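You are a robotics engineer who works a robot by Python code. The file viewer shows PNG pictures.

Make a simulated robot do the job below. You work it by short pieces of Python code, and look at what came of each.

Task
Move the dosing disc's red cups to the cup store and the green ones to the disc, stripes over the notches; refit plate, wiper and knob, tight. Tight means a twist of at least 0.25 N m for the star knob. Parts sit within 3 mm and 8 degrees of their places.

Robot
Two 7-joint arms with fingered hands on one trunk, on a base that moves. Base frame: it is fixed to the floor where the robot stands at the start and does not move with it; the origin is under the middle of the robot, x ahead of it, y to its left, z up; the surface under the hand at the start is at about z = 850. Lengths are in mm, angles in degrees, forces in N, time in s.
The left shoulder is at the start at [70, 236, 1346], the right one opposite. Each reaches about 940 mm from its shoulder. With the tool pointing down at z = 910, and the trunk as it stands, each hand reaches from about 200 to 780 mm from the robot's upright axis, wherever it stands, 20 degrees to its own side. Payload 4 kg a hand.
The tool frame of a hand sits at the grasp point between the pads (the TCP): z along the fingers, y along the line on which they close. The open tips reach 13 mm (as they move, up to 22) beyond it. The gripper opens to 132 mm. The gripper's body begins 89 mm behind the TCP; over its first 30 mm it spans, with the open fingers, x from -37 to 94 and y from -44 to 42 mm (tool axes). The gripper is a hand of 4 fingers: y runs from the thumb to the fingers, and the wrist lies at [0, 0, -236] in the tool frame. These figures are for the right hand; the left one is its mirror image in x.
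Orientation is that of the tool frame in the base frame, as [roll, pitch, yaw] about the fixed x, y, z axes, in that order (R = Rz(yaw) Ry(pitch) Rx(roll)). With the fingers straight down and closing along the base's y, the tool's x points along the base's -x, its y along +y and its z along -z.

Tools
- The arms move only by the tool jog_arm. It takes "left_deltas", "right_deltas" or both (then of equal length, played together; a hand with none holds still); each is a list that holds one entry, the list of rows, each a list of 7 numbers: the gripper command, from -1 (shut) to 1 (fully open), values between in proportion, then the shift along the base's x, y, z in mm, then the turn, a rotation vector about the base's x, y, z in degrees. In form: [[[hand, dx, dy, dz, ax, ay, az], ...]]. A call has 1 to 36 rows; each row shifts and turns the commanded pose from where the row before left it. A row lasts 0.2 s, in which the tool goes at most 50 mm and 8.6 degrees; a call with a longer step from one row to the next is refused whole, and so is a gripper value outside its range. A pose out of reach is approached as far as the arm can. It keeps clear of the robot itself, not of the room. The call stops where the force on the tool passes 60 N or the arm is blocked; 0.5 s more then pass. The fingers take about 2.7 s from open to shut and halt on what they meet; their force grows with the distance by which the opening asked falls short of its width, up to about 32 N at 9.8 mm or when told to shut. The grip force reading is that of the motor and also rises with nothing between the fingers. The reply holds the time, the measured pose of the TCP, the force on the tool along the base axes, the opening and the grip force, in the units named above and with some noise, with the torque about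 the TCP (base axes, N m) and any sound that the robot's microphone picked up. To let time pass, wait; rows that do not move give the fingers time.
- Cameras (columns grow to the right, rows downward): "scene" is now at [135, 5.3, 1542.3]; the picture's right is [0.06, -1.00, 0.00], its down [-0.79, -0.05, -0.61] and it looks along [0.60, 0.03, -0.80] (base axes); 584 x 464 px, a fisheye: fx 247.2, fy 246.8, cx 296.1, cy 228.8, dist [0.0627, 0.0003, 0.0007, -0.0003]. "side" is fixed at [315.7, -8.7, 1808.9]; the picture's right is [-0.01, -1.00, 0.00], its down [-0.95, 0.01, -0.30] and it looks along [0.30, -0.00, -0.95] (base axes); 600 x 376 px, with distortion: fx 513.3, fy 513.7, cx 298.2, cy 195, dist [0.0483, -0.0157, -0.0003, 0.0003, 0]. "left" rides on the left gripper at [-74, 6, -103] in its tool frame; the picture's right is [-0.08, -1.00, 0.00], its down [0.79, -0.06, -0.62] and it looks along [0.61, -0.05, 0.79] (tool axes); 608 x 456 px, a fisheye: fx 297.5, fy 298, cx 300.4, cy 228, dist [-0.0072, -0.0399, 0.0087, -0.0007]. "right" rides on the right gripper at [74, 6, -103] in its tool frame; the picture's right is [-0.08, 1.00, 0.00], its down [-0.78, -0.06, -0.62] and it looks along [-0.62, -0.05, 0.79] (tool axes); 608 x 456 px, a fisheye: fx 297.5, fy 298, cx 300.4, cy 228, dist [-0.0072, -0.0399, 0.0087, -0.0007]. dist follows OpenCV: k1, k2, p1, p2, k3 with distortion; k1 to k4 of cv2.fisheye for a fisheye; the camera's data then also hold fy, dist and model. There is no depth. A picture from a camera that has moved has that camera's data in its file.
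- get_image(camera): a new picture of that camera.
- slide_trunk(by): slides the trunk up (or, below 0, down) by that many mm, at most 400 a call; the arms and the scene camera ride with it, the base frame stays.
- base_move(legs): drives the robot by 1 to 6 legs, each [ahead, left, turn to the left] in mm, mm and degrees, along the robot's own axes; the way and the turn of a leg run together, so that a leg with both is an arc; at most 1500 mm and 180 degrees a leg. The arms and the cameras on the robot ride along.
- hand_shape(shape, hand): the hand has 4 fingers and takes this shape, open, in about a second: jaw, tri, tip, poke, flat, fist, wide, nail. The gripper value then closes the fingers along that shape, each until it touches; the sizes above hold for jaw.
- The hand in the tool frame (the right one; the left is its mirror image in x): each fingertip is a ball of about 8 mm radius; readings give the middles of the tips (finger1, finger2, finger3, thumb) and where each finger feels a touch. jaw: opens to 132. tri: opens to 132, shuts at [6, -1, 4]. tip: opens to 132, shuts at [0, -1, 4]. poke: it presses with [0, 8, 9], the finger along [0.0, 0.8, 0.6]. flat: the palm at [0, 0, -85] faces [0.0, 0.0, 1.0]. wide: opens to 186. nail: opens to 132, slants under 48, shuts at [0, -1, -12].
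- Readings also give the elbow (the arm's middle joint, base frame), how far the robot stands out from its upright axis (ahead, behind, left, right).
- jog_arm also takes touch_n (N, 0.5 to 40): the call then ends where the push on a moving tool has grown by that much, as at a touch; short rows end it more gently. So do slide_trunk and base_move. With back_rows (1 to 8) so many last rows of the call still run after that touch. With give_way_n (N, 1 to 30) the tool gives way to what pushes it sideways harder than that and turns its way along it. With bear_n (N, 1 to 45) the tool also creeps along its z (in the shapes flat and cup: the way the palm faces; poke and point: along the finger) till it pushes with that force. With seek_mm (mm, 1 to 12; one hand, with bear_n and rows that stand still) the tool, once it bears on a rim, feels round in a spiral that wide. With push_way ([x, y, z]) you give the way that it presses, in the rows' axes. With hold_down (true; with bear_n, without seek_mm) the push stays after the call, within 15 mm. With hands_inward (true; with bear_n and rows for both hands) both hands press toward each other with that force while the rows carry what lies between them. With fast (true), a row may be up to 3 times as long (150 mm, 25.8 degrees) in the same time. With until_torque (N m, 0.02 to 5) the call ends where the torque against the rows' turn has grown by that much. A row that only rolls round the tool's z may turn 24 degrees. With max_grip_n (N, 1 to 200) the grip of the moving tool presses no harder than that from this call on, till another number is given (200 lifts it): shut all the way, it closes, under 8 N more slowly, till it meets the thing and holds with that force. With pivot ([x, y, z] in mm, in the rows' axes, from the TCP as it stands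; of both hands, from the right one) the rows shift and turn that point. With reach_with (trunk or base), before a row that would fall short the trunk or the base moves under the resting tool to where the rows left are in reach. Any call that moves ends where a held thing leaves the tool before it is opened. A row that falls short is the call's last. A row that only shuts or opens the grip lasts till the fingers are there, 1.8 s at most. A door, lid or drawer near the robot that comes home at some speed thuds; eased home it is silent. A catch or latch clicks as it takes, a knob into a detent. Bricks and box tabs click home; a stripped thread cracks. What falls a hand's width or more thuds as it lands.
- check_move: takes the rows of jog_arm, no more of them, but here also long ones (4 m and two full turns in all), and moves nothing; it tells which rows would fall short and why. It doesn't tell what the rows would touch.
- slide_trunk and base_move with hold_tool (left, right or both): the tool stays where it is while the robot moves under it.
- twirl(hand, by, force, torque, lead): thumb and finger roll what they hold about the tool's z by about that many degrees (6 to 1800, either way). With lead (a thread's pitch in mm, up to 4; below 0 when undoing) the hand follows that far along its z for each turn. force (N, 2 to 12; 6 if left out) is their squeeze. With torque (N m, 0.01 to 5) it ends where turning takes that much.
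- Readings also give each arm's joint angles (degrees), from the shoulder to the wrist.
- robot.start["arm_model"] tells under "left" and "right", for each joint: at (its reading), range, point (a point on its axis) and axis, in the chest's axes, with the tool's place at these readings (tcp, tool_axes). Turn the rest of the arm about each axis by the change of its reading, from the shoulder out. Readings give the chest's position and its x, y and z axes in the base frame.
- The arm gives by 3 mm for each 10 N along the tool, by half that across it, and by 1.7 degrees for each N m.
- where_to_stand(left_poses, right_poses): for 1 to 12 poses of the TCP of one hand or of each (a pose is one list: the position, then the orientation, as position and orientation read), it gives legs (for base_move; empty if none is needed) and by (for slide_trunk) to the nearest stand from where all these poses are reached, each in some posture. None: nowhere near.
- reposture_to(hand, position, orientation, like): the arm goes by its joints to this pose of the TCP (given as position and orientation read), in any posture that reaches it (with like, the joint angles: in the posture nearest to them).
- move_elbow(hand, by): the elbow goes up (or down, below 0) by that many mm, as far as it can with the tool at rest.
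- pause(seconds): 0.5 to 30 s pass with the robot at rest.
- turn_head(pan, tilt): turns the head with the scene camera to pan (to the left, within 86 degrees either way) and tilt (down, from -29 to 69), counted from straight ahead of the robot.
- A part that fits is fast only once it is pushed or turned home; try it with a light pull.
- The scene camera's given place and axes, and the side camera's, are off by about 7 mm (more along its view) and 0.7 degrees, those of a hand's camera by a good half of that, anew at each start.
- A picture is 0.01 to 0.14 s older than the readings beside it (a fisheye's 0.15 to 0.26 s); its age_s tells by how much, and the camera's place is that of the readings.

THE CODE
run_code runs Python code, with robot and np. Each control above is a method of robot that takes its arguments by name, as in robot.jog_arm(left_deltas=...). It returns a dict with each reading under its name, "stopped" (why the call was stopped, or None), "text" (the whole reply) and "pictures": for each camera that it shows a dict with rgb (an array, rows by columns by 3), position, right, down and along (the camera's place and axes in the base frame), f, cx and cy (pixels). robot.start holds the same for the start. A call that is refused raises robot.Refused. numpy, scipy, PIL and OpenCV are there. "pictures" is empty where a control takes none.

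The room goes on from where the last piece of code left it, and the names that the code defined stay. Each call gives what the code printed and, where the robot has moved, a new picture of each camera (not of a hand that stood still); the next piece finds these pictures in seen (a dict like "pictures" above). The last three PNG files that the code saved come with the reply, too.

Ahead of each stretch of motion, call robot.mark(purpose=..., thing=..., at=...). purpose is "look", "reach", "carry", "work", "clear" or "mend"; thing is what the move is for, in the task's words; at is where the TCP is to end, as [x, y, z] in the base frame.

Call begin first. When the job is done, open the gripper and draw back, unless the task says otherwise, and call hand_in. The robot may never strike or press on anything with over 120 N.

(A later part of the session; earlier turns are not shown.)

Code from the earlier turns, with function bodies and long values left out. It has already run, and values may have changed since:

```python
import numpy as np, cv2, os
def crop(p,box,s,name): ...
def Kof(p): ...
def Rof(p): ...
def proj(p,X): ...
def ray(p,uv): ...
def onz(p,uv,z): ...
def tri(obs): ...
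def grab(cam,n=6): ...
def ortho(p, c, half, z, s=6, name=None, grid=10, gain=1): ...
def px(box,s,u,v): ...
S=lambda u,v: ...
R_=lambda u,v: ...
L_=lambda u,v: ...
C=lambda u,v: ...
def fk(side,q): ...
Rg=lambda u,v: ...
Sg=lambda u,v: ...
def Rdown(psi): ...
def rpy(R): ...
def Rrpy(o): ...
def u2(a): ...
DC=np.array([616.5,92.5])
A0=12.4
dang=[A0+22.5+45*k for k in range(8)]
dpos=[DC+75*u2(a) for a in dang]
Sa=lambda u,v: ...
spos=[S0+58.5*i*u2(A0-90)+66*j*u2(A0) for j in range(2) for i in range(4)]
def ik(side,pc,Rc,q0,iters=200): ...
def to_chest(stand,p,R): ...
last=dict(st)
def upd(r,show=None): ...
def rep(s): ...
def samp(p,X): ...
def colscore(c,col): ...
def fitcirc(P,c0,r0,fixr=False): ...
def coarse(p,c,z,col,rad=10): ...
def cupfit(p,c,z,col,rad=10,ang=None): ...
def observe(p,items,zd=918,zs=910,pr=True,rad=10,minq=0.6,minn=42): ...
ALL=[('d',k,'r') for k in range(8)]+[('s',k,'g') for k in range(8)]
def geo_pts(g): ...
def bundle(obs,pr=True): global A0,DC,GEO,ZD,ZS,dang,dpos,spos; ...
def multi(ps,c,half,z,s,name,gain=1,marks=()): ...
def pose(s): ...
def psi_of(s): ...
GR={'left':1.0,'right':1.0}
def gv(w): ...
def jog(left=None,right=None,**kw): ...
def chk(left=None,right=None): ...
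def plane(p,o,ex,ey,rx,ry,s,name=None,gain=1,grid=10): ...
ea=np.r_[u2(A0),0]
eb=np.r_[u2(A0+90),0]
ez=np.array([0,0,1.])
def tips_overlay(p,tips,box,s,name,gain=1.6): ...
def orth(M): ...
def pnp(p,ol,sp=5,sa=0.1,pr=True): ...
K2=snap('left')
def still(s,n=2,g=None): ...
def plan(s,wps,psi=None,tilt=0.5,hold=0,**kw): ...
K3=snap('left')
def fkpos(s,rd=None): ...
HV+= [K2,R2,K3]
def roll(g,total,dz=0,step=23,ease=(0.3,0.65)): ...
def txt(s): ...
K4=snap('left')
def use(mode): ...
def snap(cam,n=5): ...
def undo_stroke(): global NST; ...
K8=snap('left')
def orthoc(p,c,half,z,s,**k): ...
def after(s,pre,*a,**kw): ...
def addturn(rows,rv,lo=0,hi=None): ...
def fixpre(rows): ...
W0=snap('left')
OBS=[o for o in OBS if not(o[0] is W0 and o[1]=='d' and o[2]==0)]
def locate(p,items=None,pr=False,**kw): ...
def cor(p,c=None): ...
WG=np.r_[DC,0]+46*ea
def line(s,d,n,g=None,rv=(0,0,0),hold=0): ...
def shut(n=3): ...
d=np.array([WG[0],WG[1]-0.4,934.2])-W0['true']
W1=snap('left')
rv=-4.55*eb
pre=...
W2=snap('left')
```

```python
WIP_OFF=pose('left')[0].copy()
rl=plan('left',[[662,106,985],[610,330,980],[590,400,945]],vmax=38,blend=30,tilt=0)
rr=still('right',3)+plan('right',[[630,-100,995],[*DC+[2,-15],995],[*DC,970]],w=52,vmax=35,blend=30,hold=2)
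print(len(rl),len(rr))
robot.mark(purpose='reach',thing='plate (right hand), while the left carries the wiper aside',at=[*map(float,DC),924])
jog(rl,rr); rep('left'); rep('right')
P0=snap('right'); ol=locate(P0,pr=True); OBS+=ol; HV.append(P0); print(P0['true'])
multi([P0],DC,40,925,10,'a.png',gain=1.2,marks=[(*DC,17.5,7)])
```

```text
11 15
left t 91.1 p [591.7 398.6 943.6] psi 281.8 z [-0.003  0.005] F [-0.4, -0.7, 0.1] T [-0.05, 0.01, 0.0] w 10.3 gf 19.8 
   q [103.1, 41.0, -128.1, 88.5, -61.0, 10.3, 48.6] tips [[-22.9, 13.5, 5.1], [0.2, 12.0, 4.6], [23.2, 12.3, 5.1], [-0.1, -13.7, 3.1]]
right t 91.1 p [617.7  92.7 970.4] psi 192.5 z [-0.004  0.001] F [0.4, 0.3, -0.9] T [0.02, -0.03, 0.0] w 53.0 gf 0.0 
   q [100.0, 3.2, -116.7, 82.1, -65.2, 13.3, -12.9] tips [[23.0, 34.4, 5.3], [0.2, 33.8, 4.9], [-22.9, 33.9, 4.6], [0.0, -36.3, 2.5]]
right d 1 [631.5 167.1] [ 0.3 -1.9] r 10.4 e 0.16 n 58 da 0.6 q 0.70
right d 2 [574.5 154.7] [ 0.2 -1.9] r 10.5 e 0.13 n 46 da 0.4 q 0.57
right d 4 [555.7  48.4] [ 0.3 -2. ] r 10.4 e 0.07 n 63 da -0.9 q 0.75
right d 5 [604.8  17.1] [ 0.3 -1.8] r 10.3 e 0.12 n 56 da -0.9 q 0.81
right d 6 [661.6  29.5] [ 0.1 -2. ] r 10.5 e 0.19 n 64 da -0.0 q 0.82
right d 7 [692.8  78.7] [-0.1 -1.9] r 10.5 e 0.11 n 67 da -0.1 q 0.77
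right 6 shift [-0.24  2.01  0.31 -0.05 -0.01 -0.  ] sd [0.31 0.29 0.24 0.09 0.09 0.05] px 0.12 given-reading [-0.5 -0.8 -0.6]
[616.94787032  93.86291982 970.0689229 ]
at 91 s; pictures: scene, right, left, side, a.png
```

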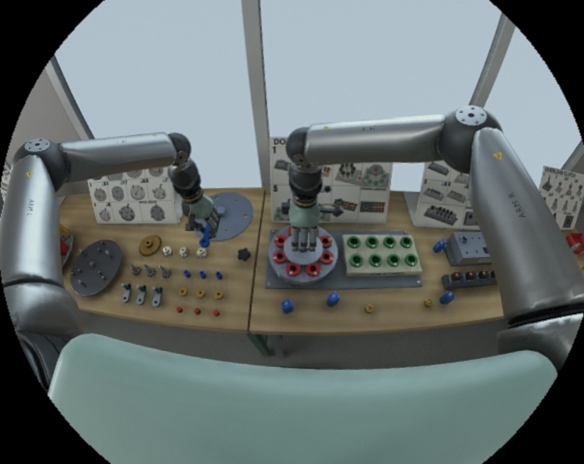

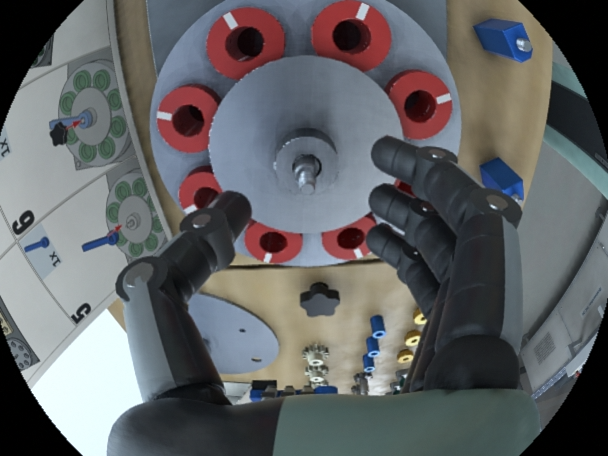

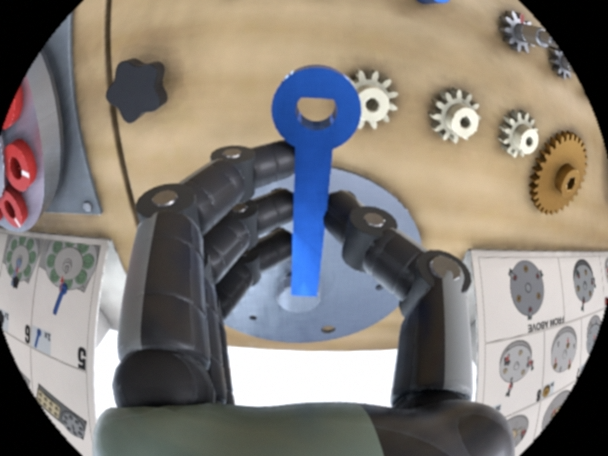

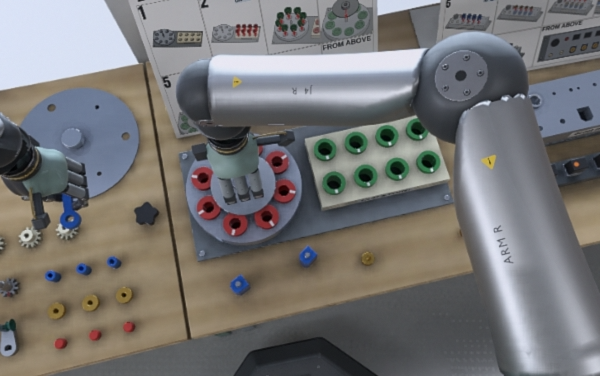

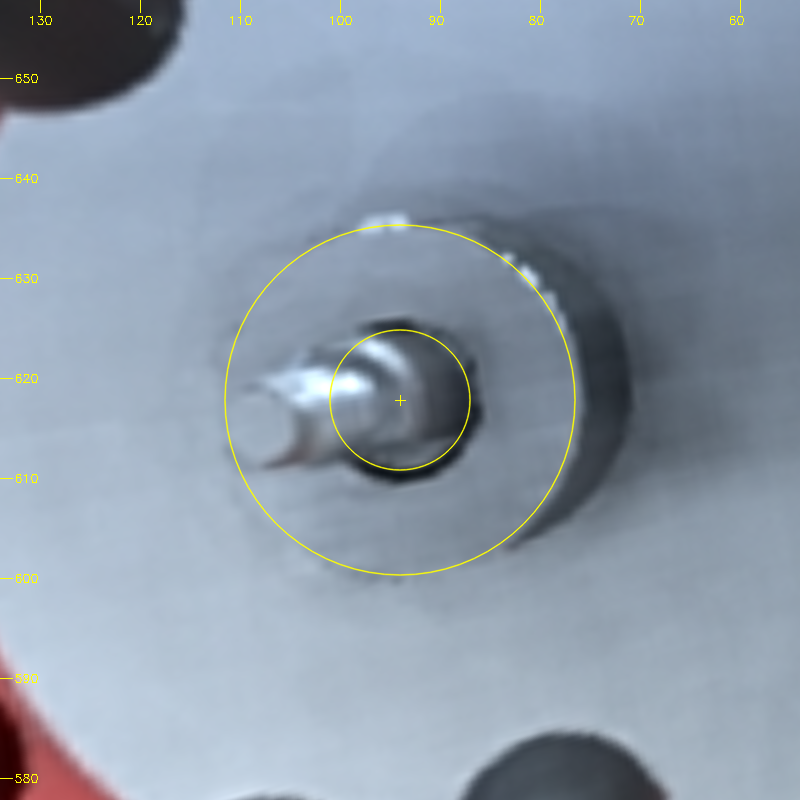

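```python
d=np.r_[DC,924.0]-P0['true']
jog(right=line('right',d,5,hold=1)+shut(4),max_grip_n=18); rep('right'); txt('right')
P1=snap('right'); ol=locate(P1,pr=True); OBS+=ol; HV.append(P1); print(P1['true'])
multi([P1],DC,40,925,10,'a.png',gain=1.2,marks=[(*DC,18,8)])
```

```text
right t 94.5 p [617.   92.7 926.7] psi 192.6 z [-0.004  0.001] F [-1.8, 0.3, 2.2] T [0.04, 0.03, 0.03] w 23.4 gf 2.3 
   q [95.3, 1.9, -118.9, 78.7, -62.5, 10.7, -14.4] tips [[22.8, 7.8, 5.0], [0.1, 24.1, 4.6], [-23.3, 8.6, 5.3], [0.0, -27.0, 2.3]]
   right_mean force: [-0.57, -0.06, 1.8]
   right_touch: [-, [0.9, 16.4, 6.8], [-21.4, 8.1, 12.3], -]
   right joints allow a turn about the tool's z of: [200.0, -170.0]
right d 1 [630.8 169.5] [-0.4  0.4] r 10.4 e 0.15 n 54 da 0.5 q 0.65
right d 4 [555.   50.5] [-0.3  0.1] r 10.5 e 0.08 n 59 da -0.8 q 0.71
right d 5 [604.2  19.1] [-0.3  0.1] r 10.4 e 0.11 n 58 da -1.0 q 0.77
right d 6 [661.1  31.6] [-0.4  0.1] r 10.5 e 0.16 n 66 da 0.0 q 0.81
right d 7 [692.3  80.9] [-0.6  0.3] r 10.5 e 0.14 n 67 da 0.6 q 0.74
right 5 shift [ 0.31 -0.03  0.15 -0.07 -0.01 -0.05] sd [0.23 0.21 0.18 0.09 0.09 0.05] px 0.16 given-reading [ 0.1  0.2 -0.6]
[617.47788971  92.71467009 926.2050588 ]
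at 94 s; pictures: scene, right, side, a.png
```

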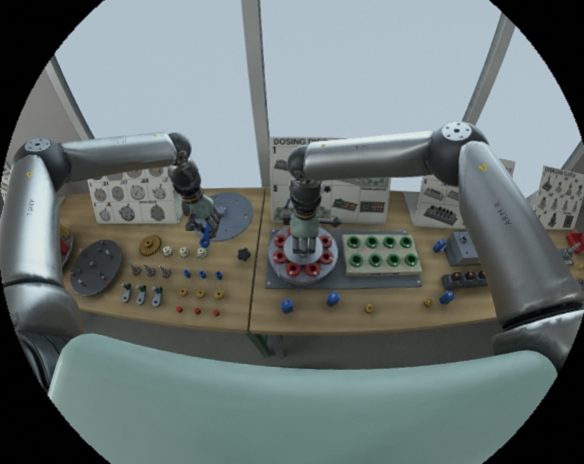

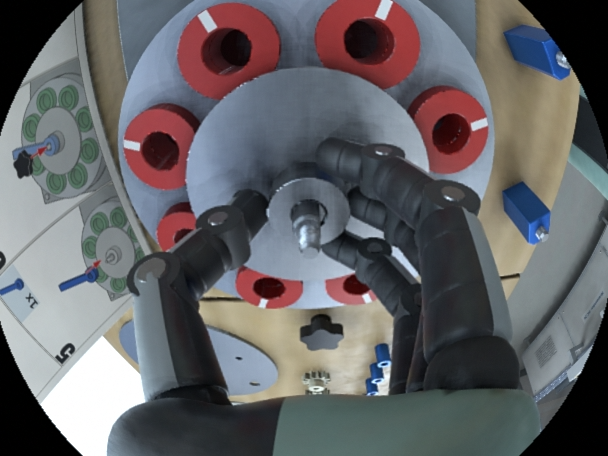

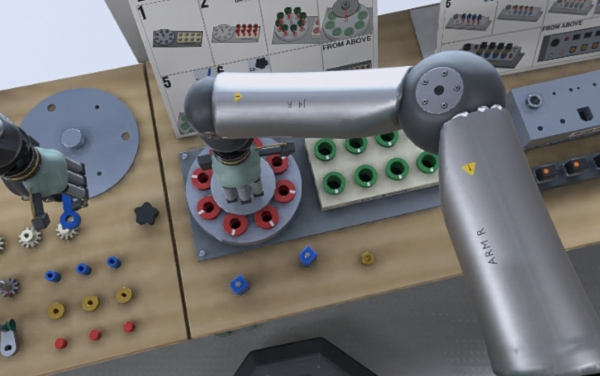

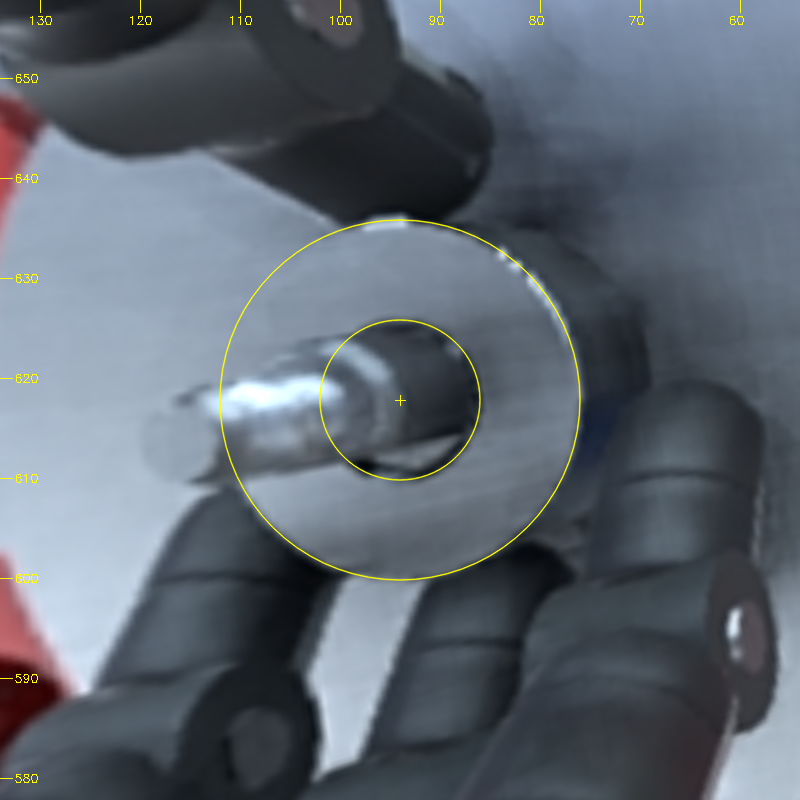

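```python
jog(right=shut(3)); rep('right'); txt('right')
P2=snap('right'); ol=locate(P2); print(P2['true'])
tips_overlay(P2,last['right_fingertips'],(200,110,420,290),6,'a.png')
```

```text
right t 95.6 p [618.5  93.1 925.4] psi 192.6 z [-0.003 -0.001] F [0.9, 0.9, 2.3] T [-0.03, 0.05, 0.02] w 19.2 gf 18.2 
   q [95.4, 1.9, -118.9, 78.6, -62.5, 10.8, -14.4] tips [[22.2, 2.9, 4.1], [-0.2, 23.1, 5.3], [-23.2, 5.7, 5.4], [0.4, -24.4, 3.0]]
   right_mean force: [-0.2, 0.68, 1.54]
   right_touch: [[17.2, 0.8, 4.0], [-0.7, 18.9, 6.9], [-16.9, 4.0, 4.8], [-0.4, -17.6, 3.2]]
   right joints allow a turn about the tool's z of: [200.0, -170.0]
right 5 shift [-0.53  0.85  0.65 -0.09  0.03 -0.03] sd [0.23 0.22 0.19 0.09 0.09 0.05] px 0.21 given-reading [ 0.  -0.6  0. ]
[617.98662597  93.164528   925.95413467]
at 96 s; pictures: scene, right, side, a.png
```

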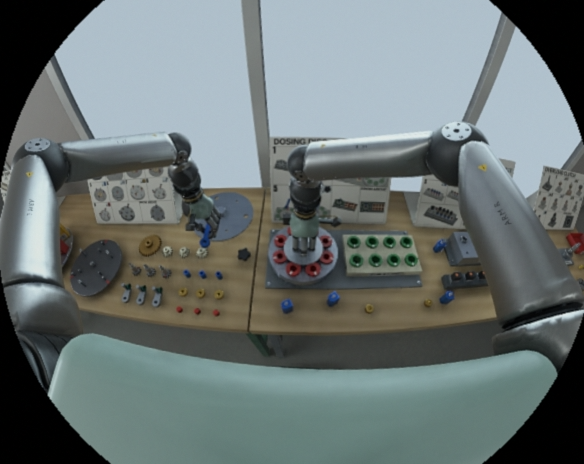

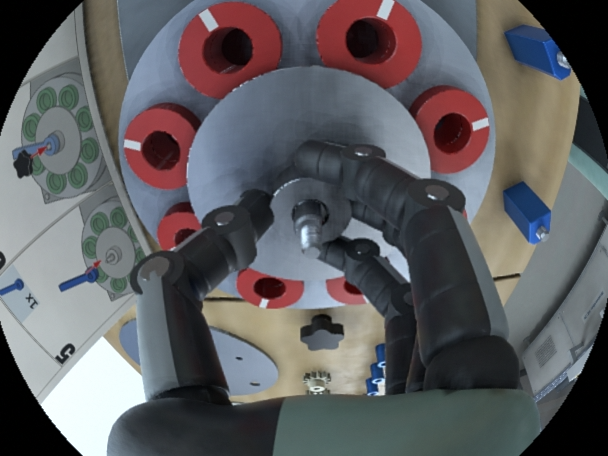

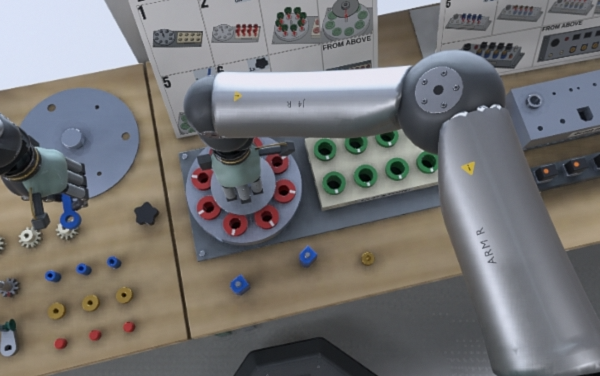

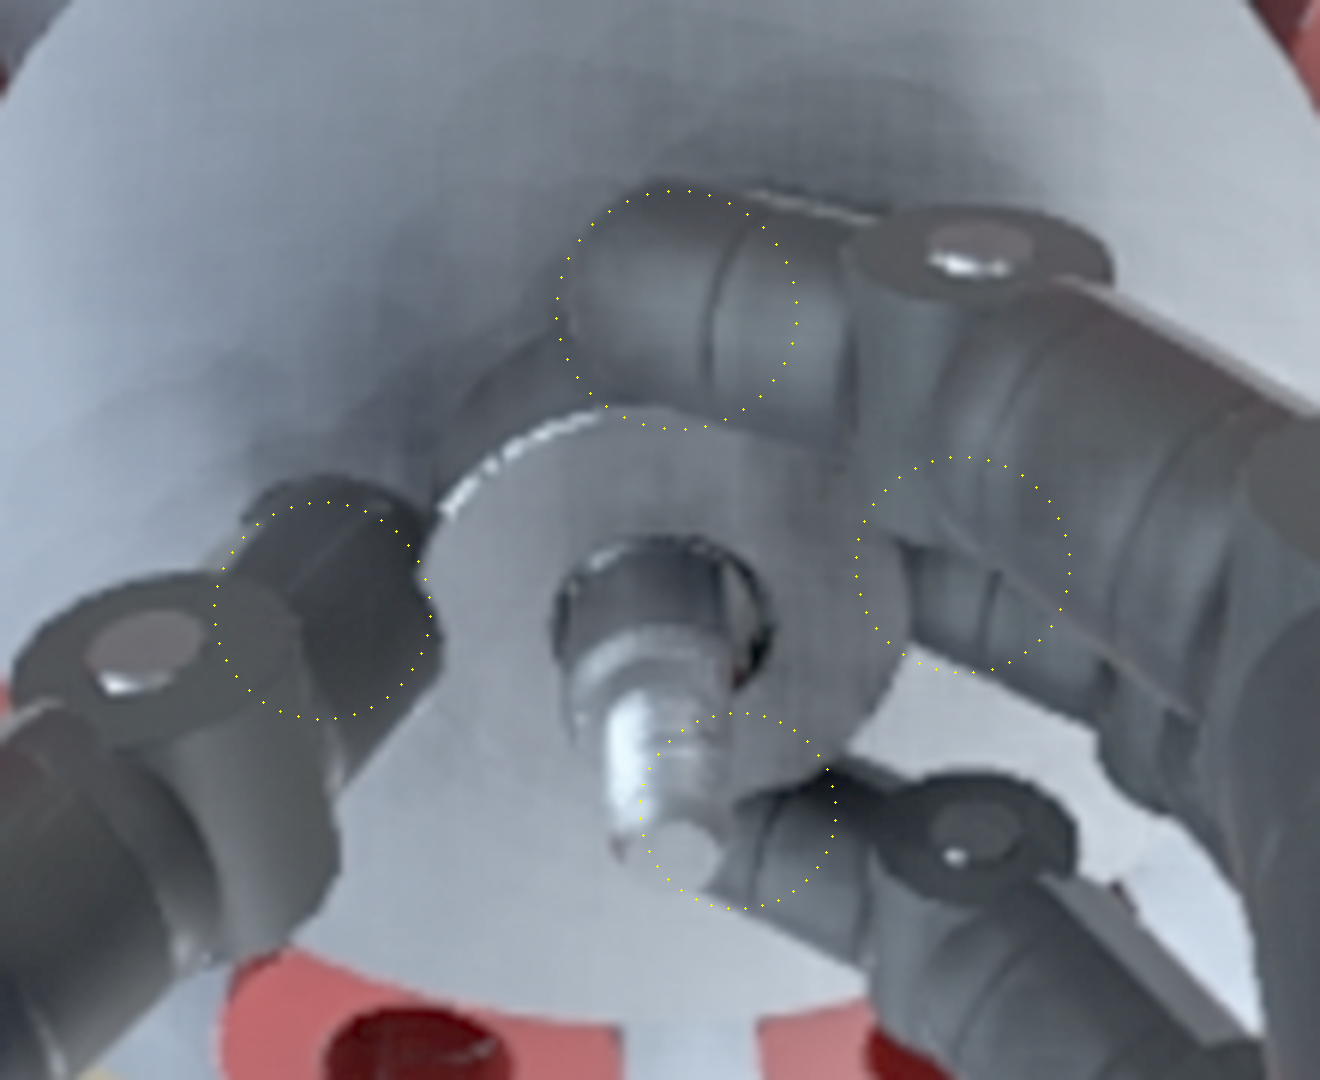

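```python
PP=np.array([506.,-233.]); PL_ON=P2['true'].copy()
robot.mark(purpose='carry',thing='plate, to the bench',at=[506,-233,873])
r=jog(right=[[-1,0,0.3,3,0,0,0],[-1,0,0.3,6,0,0,0]]+[[-1,0,0,9,0,0,0]]*5,touch_n=9); rep('right'); txt('right')
if not r['stopped']:
    p0=pose('right')[0]
    jog(right=plan('right',[[*p0[:2],992],[PP[0]+15,PP[1]+40,975],[*PP,940],[*PP,884]],vmax=35,blend=30,hold=1)); rep('right')
    P3=snap('right'); multi([P3],PP,110,853,4,'a.png')
```

```text
right t 98.2 p [619.6  93.8 979.7] psi 192.5 z [-0.002  0.001] F [0.7, -0.1, -4.6] T [0.04, -0.04, 0.0] w 18.5 gf 17.9 
   q [100.8, 3.4, -116.2, 82.3, -65.9, 13.9, -12.9] tips [[22.2, 2.9, 4.1], [-0.2, 23.1, 5.3], [-23.2, 5.7, 5.4], [-0.6, -23.6, 3.4]]
   right_touch: [[17.1, 0.4, 4.0], [0.4, 18.6, 5.1], [-18.2, 1.9, 5.8], [0.4, -15.8, 2.7]]
   right joints allow a turn about the tool's z of: [190.0, -180.0]
right t 102.3 p [ 503.1 -233.   882. ] psi 192.5 z [-0.004  0.001] F [0.0, 0.2, -4.7] T [0.03, -0.01, 0.0] w 18.1 gf 18.0 
   q [89.6, 59.1, -122.3, 123.2, -61.8, -17.3, -32.6] tips [[22.8, 3.0, 4.8], [-0.2, 23.1, 5.3], [-23.2, 5.7, 5.4], [-0.6, -23.6, 3.4]]
at 102 s; pictures: scene, right, side, a.png
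```

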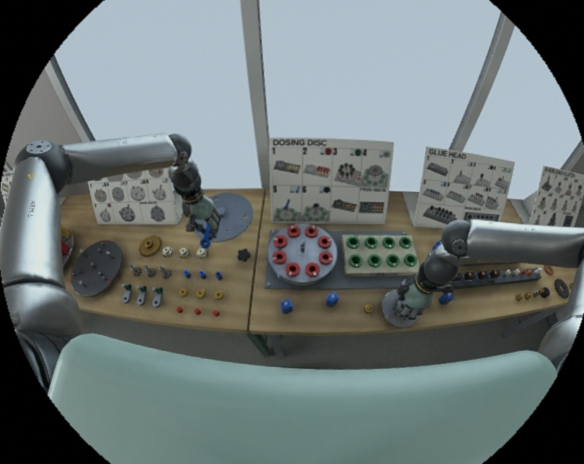

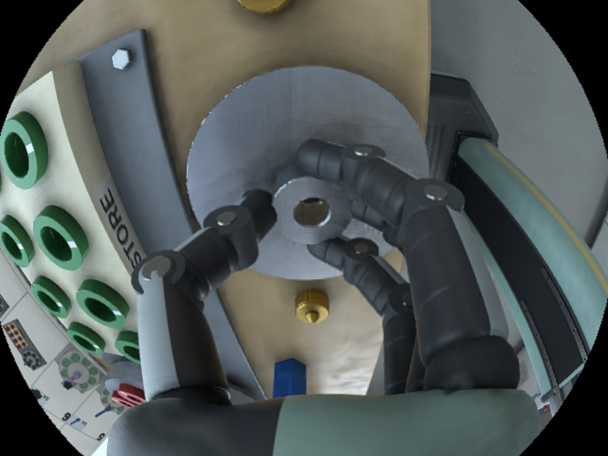

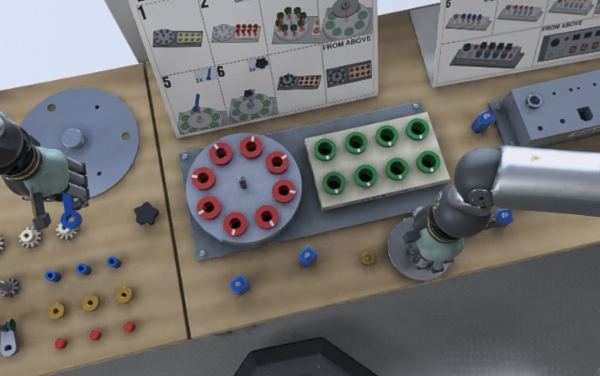

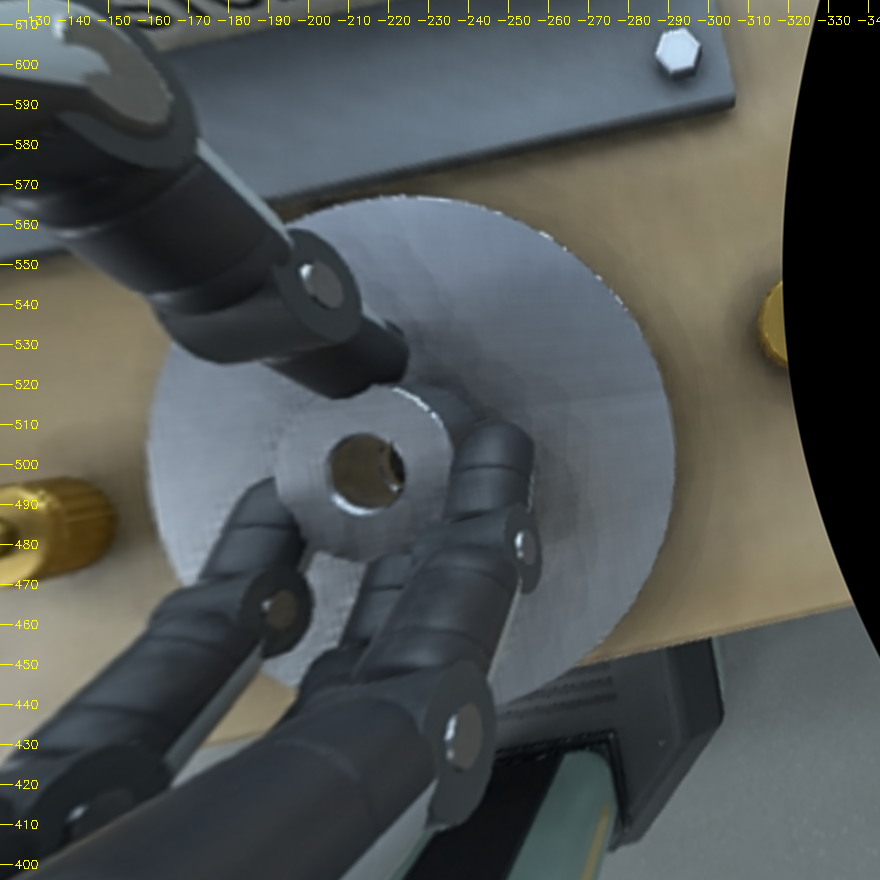

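```python
jog(right=[[-1,2,0,-2.5,0,0,0]]*2+[[-1,0,0,-2.5,0,0,0]]*6,touch_n=4); rep('right')
PL_PARK=pose('right')[0].copy()
robot.mark(purpose='clear',thing='plate',at=[507,-233,930])
jog(right=[[gv(54),0,0,0,0,0,0]]+still('right',1,gv(54))); rep('right')
P4=snap('right'); multi([P4],PP,75,871,6,'a.png',marks=[(*pose('right')[0][:2],18,8)])
bundle(OBS)
```

```text
STOPPED: stopped in row 8 (right hand): the force on the tool changed by as much as was asked; the commanded pose now lies on the row's line, as far along as the tool got
right t 104.3 p [ 509.9 -234.7  868.3] psi 192.4 z [-0.007  0.   ] F [-0.1, 0.8, -3.3] T [0.02, 0.07, -0.03] w 18.1 gf 17.5 
   q [87.9, 58.2, -122.3, 120.6, -60.3, -17.4, -34.3] tips [[23.6, 2.9, 4.2], [-0.2, 23.1, 5.3], [-23.2, 5.7, 5.4], [-0.6, -23.6, 3.4]]
right t 106.2 p [ 510.  -234.9  868.5] psi 192.4 z [-0.004  0.001] F [0.2, 0.3, -0.2] T [0.01, 0.01, -0.02] w 56.6 gf 0.1 
   q [87.9, 58.3, -122.3, 120.6, -60.2, -17.5, -34.4] tips [[22.3, 35.0, 4.2], [-0.5, 35.5, 4.6], [-22.3, 35.5, 5.2], [0.3, -38.8, 3.4]]
GEO [617.83  93.89 904.81  76.23  12.39 624.49 -75.79 888.87  61.99  69.99  12.41] 
 sd [0.51 0.58 1.99 0.2  0.15 0.62 0.63 2.01 0.17 0.21 0.15] rms 0.56
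left [-3.09 -0.7   0.46  0.19  0.23  0.05] [0.71 1.25 1.58 0.12 0.11 0.13]
right [-3.71  1.73  0.31 -0.11  0.16  0.59] [0.83 1.33 1.59 0.08 0.12 0.13]
scene [-2.24  1.22 -7.71  0.18 -0.01 -0.18] [2.79 3.03 2.56 0.23 0.21 0.15]
side [-1.32  3.82  1.27  0.2   0.1  -0.15] [2.6  3.27 2.55 0.2  0.16 0.15]
view max [2.01 1.25 1.11 0.05 0.07 0.09]
at 106 s; pictures: scene, right, side, a.png
```

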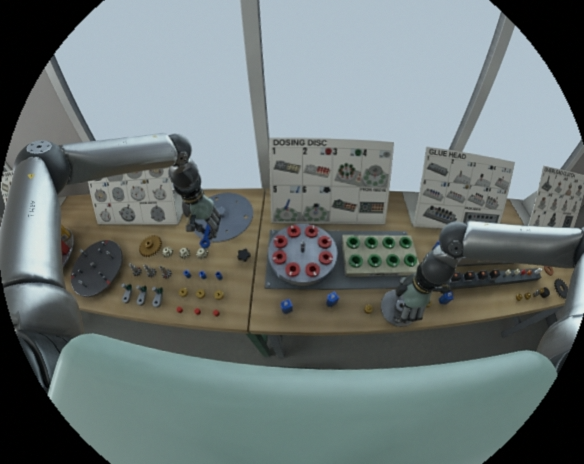

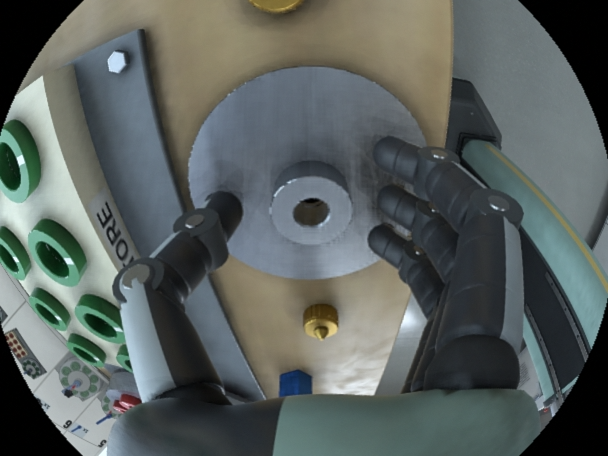

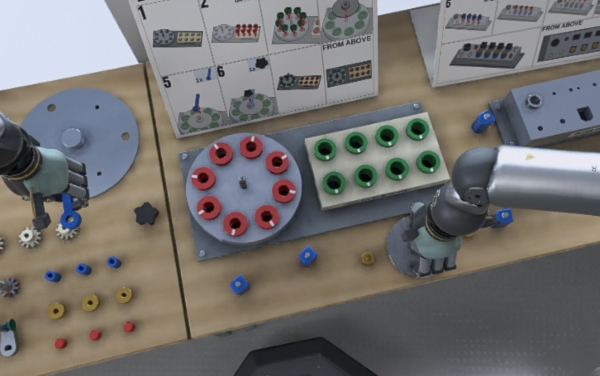

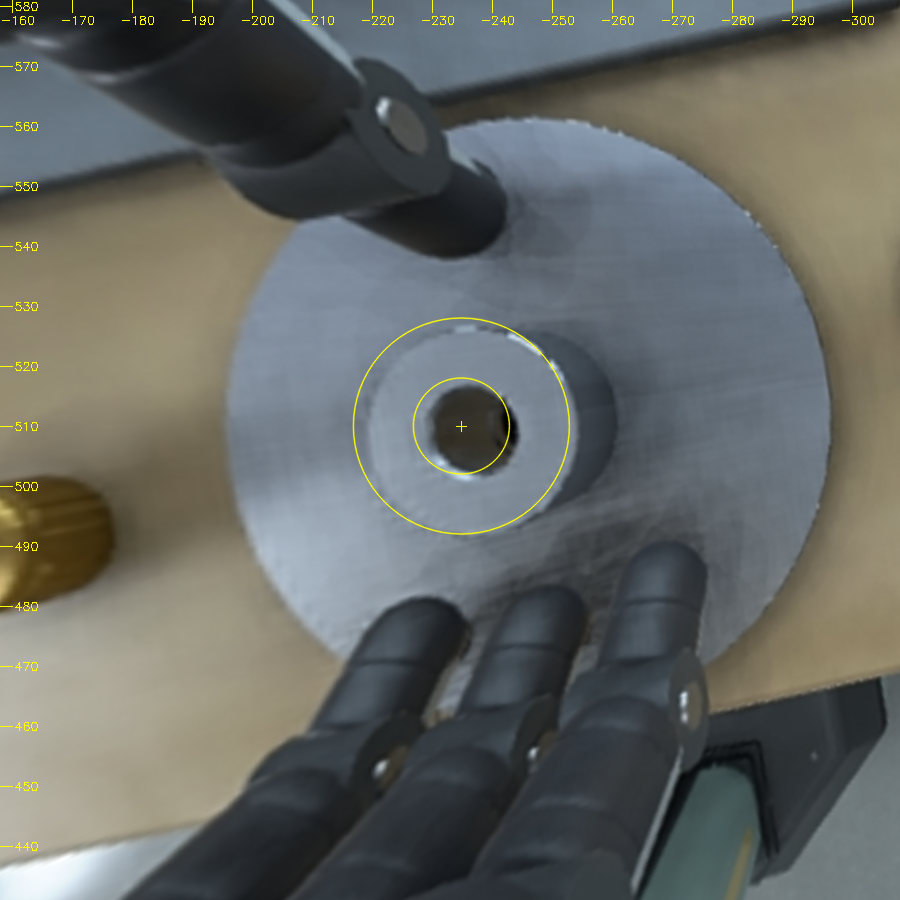

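```python
OCC={('d',k):'r' for k in range(8)}; OCC.update({('s',k):'g' for k in range(8)})
def items(): return [(a,k,c) for (a,k),c in OCC.items() if c]
def slot(sl): return (dpos[sl[1]],ZD,dang[sl[1]]) if sl[0]=='d' else (spos[sl[1]],ZS,A0+180)
def look(s='right',skip=(),pr=False,keep=True):
    p=snap(s); ol=locate(p,[i for i in items() if i[:2] not in skip],pr=pr)
    if keep: OBS.extend(ol); HV.append(p)
    R=p['Rtrue']; print('  true',p['true'].round(1),'psi %.1f'%(np.degrees(np.arctan2(R[1,1],R[0,1]))%360),'z',R[:2,2].round(3)); return p
c,z,a=slot(('d',3)); p0=pose('right')[0]
robot.mark(purpose='reach',thing='red cup',at=[float(c[0]),float(c[1]),910])
jog(right=plan('right',[[*p0[:2],945],[c[0]-8,c[1]-40,965],[*c,938]],psi=a,w=54,vmax=40,blend=35,hold=2,rot=(0.15,0.9))); rep('right')
C0=look(pr=True)
```

```text
right t 110.1 p [540.8 108.4 937.7] psi 170.1 z [-0.002 -0.003] F [-0.3, -0.5, -0.2] T [-0.01, 0.04, -0.04] w 54.4 gf 0.1 
   q [93.5, 2.1, -112.6, 91.2, -67.5, 3.0, 19.0] tips [[22.3, 35.0, 4.2], [-0.7, 35.3, 5.1], [-22.3, 35.5, 5.2], [0.8, -36.7, 4.2]]
right d 2 [574.1 155.4] [-0.1 -1. ] r 10.5 e 0.11 n 66 da -1.3 q 0.80
right d 3 [542.9 106.2] [ 0.1 -1. ] r 10.6 e 0.18 n 67 da -0.9 q 0.82
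right d 4 [555.2  49.5] [-0.1 -0.7] r 10.4 e 0.16 n 67 da 0.3 q 0.85
right d 5 [604.2  18.2] [-0.3 -0.6] r 10.5 e 0.08 n 67 da 1.0 q 0.78
right d 6 [661.   30.6] [-0.5 -0.8] r 10.4 e 0.10 n 67 da 0.9 q 0.73
right d 7 [692.3  79.6] [-0.6 -0.9] r 10.3 e 0.11 n 67 da 0.5 q 0.73
right 6 shift [-0.04  0.75  0.56 -0.02  0.    0.02] sd [0.21 0.25 0.23 0.09 0.08 0.05] px 0.08 given-reading [-0.1 -0.2 -0.1]
  true [540.7 108.9 938.1] psi 170.1 z [-0.002 -0.003]
at 110 s; pictures: scene, right, side
```

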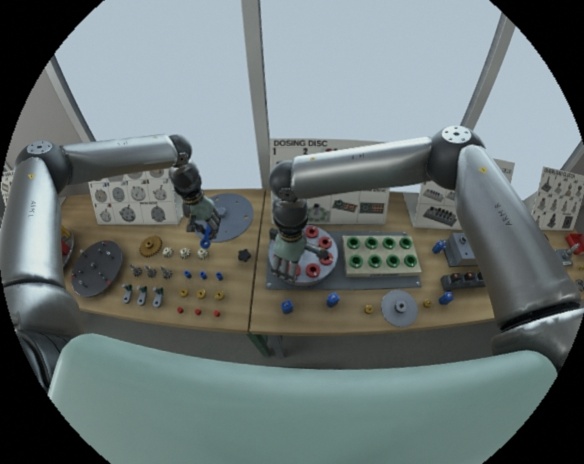

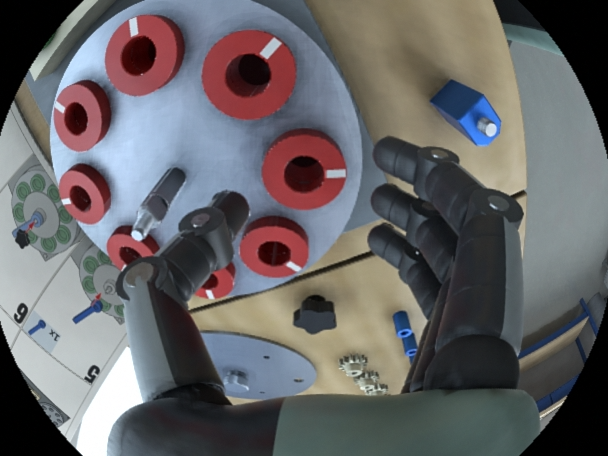

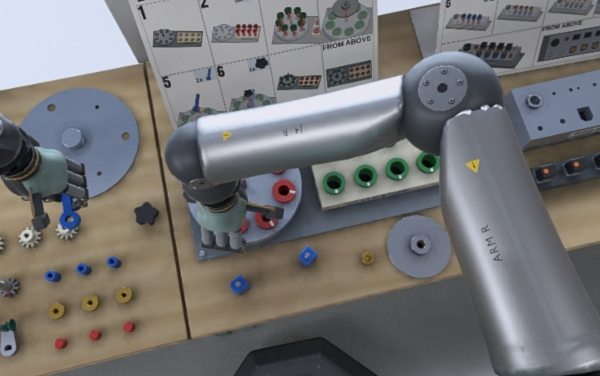

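```python
d=np.r_[c,918]-C0['true']; g=GR['right']
rows=line('right',d,3)+[[g,0,0,-1.5,0,0,0]]*10
jog(right=rows,touch_n=2); rep('right'); txt('right')
jog(right=still('right',2)); txt('right')
C1=look()
crop(C1,(200,110,440,290),5,'a.png');
```

```text
STOPPED: stopped in row 10 (right hand): the force on the tool changed by as much as was asked; the commanded pose now lies on the row's line, as far along as the tool got
right t 112.8 p [545.2 107.9 910.3] psi 170.1 z [-0.001 -0.003] F [0.3, -0.1, 0.9] T [0.03, 0.01, 0.05] w 54.3 gf 0.1 
   q [90.8, 1.5, -114.5, 88.5, -65.6, 1.3, 17.2] tips [[22.3, 35.0, 4.2], [-0.7, 35.3, 5.1], [-22.3, 35.5, 5.2], [0.8, -36.7, 4.2]]
   right joints allow a turn about the tool's z of: [160.0, -210.0]
   stopped in row 10 (right hand): the force on the tool changed by as much as was asked; the commanded pose now lies on the row's line, as far along as the tool got
   right_mean force: [0.49, -0.17, 0.05]
   right joints allow a turn about the tool's z of: [160.0, -210.0]
right 6 shift [-0.76 -0.99  0.97 -0.02 -0.01 -0.02] sd [0.16 0.19 0.19 0.08 0.07 0.05] px 0.1 given-reading [-0.9 -0.9 -0.2]
  true [543.6 106.  911. ] psi 170.1 z [-0.001 -0.003]
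at 113 s; pictures: scene, right, side, a.png
```

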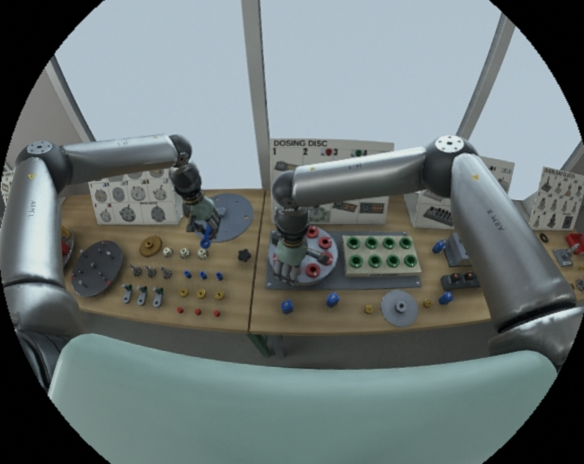

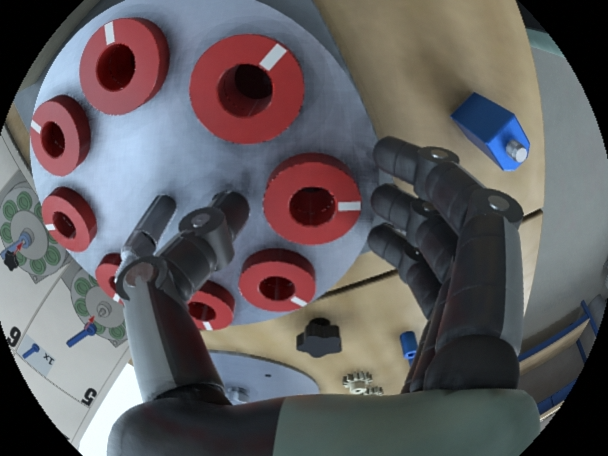

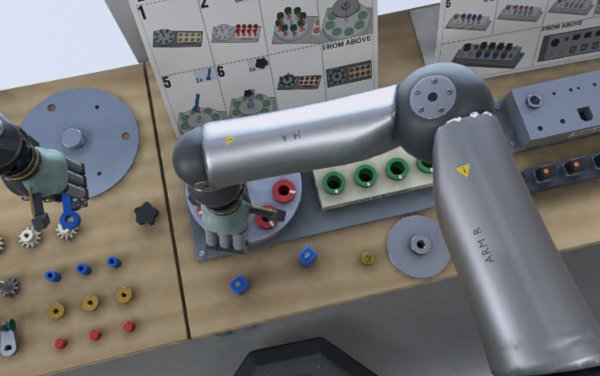

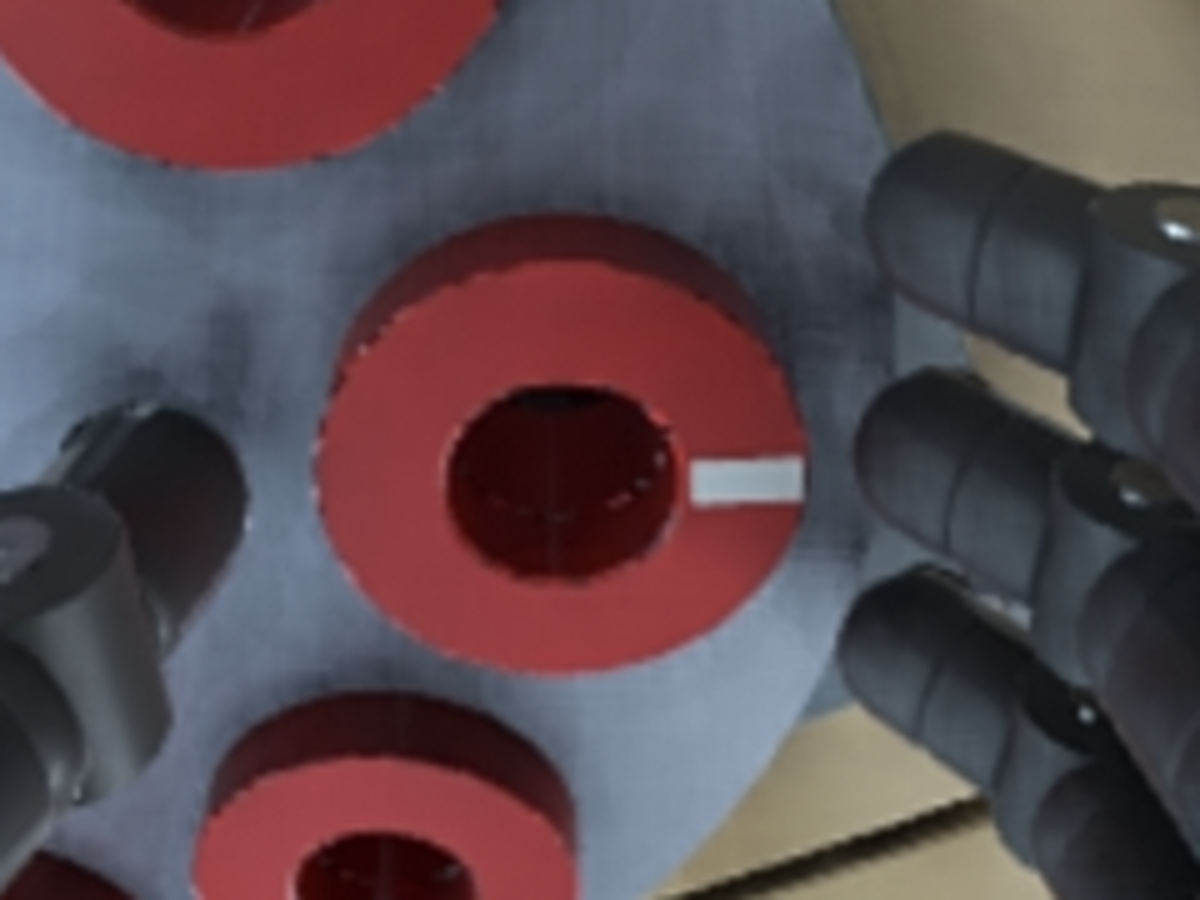

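```python
jog(right=shut(6),max_grip_n=10); rep('right'); txt('right')
C2=look()
crop(C2,(200,110,440,290),5,'a.png');
```

```text
right t 115.4 p [545.3 107.5 910.5] psi 170.0 z [-0.002 -0.001] F [3.1, 0.5, 0.4] T [0.05, 0.0, 0.0] w 35.9 gf 10.1 
   q [90.8, 1.6, -114.4, 88.6, -65.6, 1.3, 17.1] tips [[22.8, 17.4, 4.8], [-0.4, 29.8, 5.6], [-23.2, 27.7, 4.8], [0.3, -27.1, 2.5]]
   right_mean force: [-0.32, 0.41, 1.32]
   right_touch: [[18.4, 13.0, 5.7], [-0.5, 24.6, 4.1], -, [-1.6, -20.1, 3.6]]
   right joints allow a turn about the tool's z of: [160.0, -210.0]
right 6 shift [-1.37 -0.61  0.84 -0.04 -0.07  0.07] sd [0.19 0.21 0.23 0.08 0.08 0.05] px 0.48 given-reading [-0.8 -0.8 -0.2]
  true [543.1 106.  911.1] psi 170.1 z [-0.    -0.002]
at 115 s; pictures: scene, right, side, a.png
```

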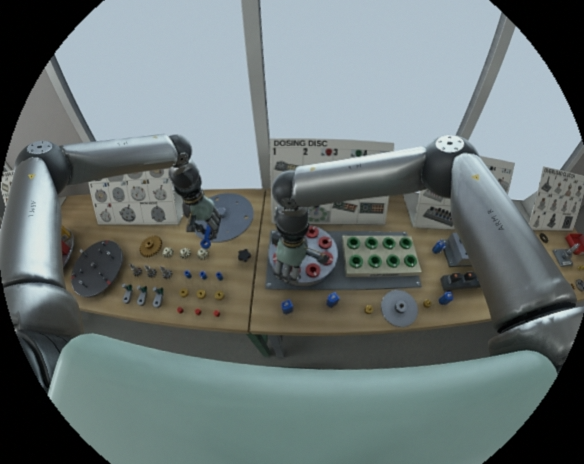

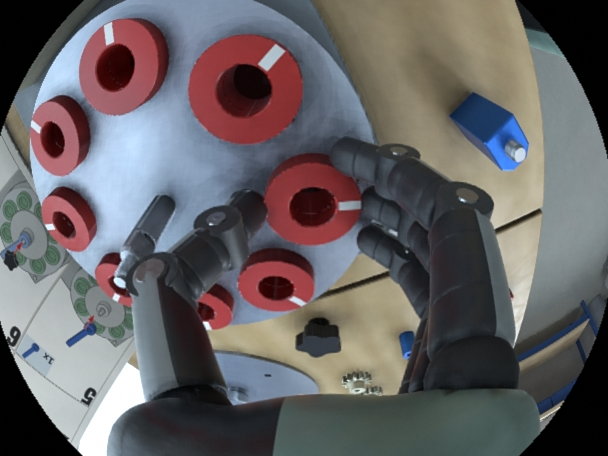

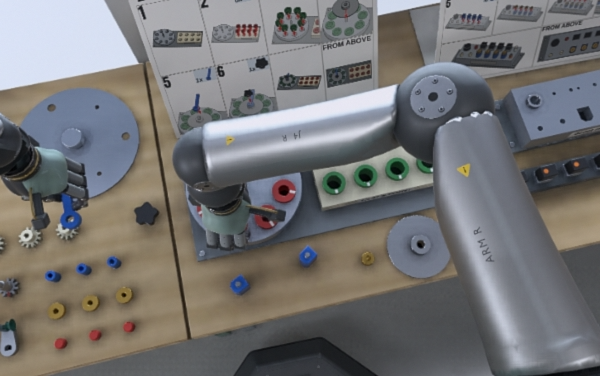

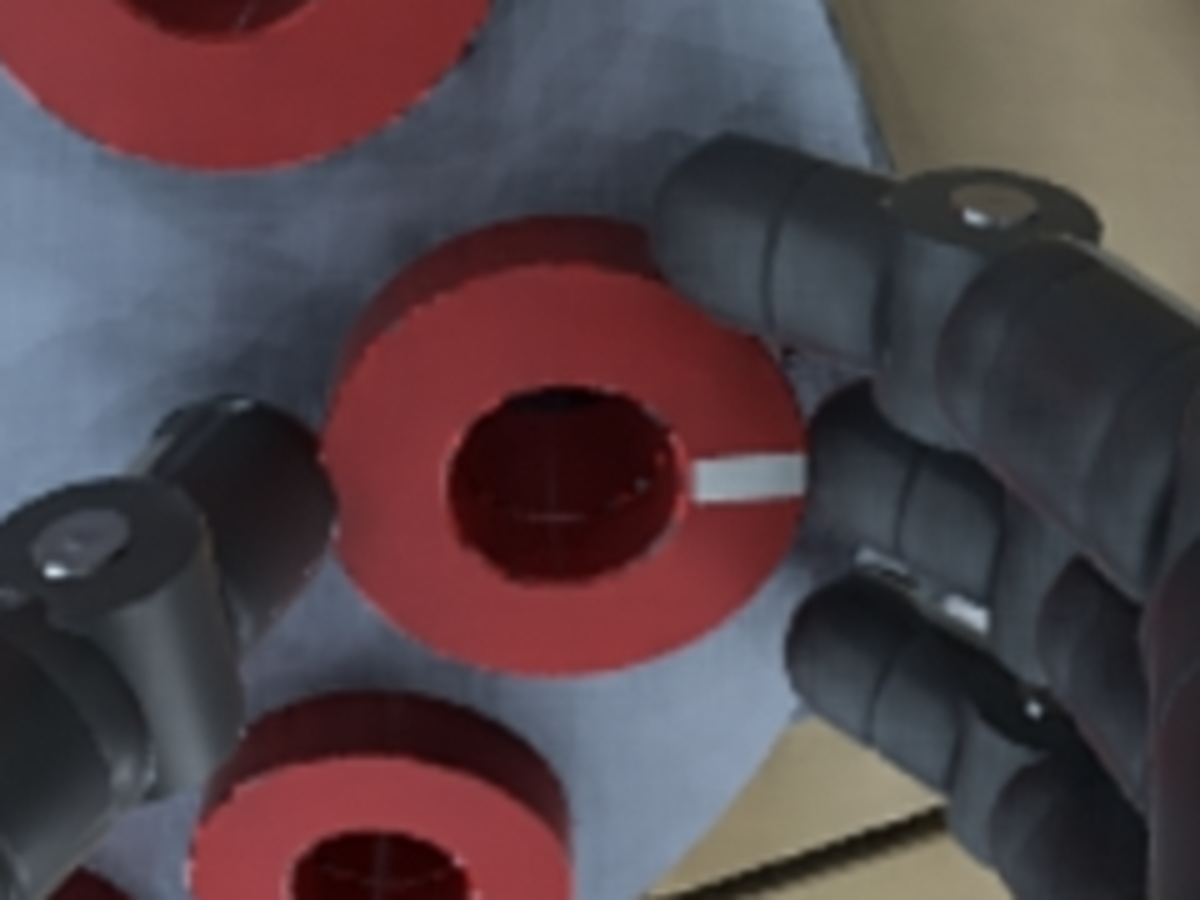

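```python
CP=np.array([455.,36.])
robot.mark(purpose='carry',thing='red cup, to wait on the bench',at=[455,36,892])
jog(right=[[-1,0,0,2,0,0,0]]*2+shut(2)+[[-1,0,0,3,0,0,0]]*2+shut(2),touch_n=6); rep('right'); txt('right')
OCC[('d',3)]=None
C3=look()
crop(C3,(200,110,440,290),5,'a.png');
```

```text
right t 117.2 p [545.1 108.5 921.7] psi 170.0 z [-0.001 -0.003] F [0.9, -0.3, -0.5] T [-0.03, -0.03, -0.04] w 33.0 gf 6.7 
   q [91.7, 1.8, -113.7, 89.3, -66.5, 1.8, 17.7] tips [[22.8, 17.4, 4.8], [0.0, 30.4, 6.8], [-22.8, 24.1, 3.9], [-0.1, -26.4, 4.4]]
   right_mean force: [0.8, -0.4, -0.81]
   right_touch: [[18.0, 12.3, 4.3], [0.6, 24.6, 5.5], -, [-2.0, -19.7, 3.0]]
   right joints allow a turn about the tool's z of: [160.0, -210.0]
right 5 shift [-0.77 -1.1   0.3  -0.05 -0.04  0.01] sd [0.19 0.22 0.25 0.09 0.08 0.05] px 0.07 given-reading [-0.9 -1.  -0.8]
  true [543.5 106.3 921.1] psi 170.1 z [-0.    -0.004]
at 117 s; pictures: scene, right, side, a.png
```

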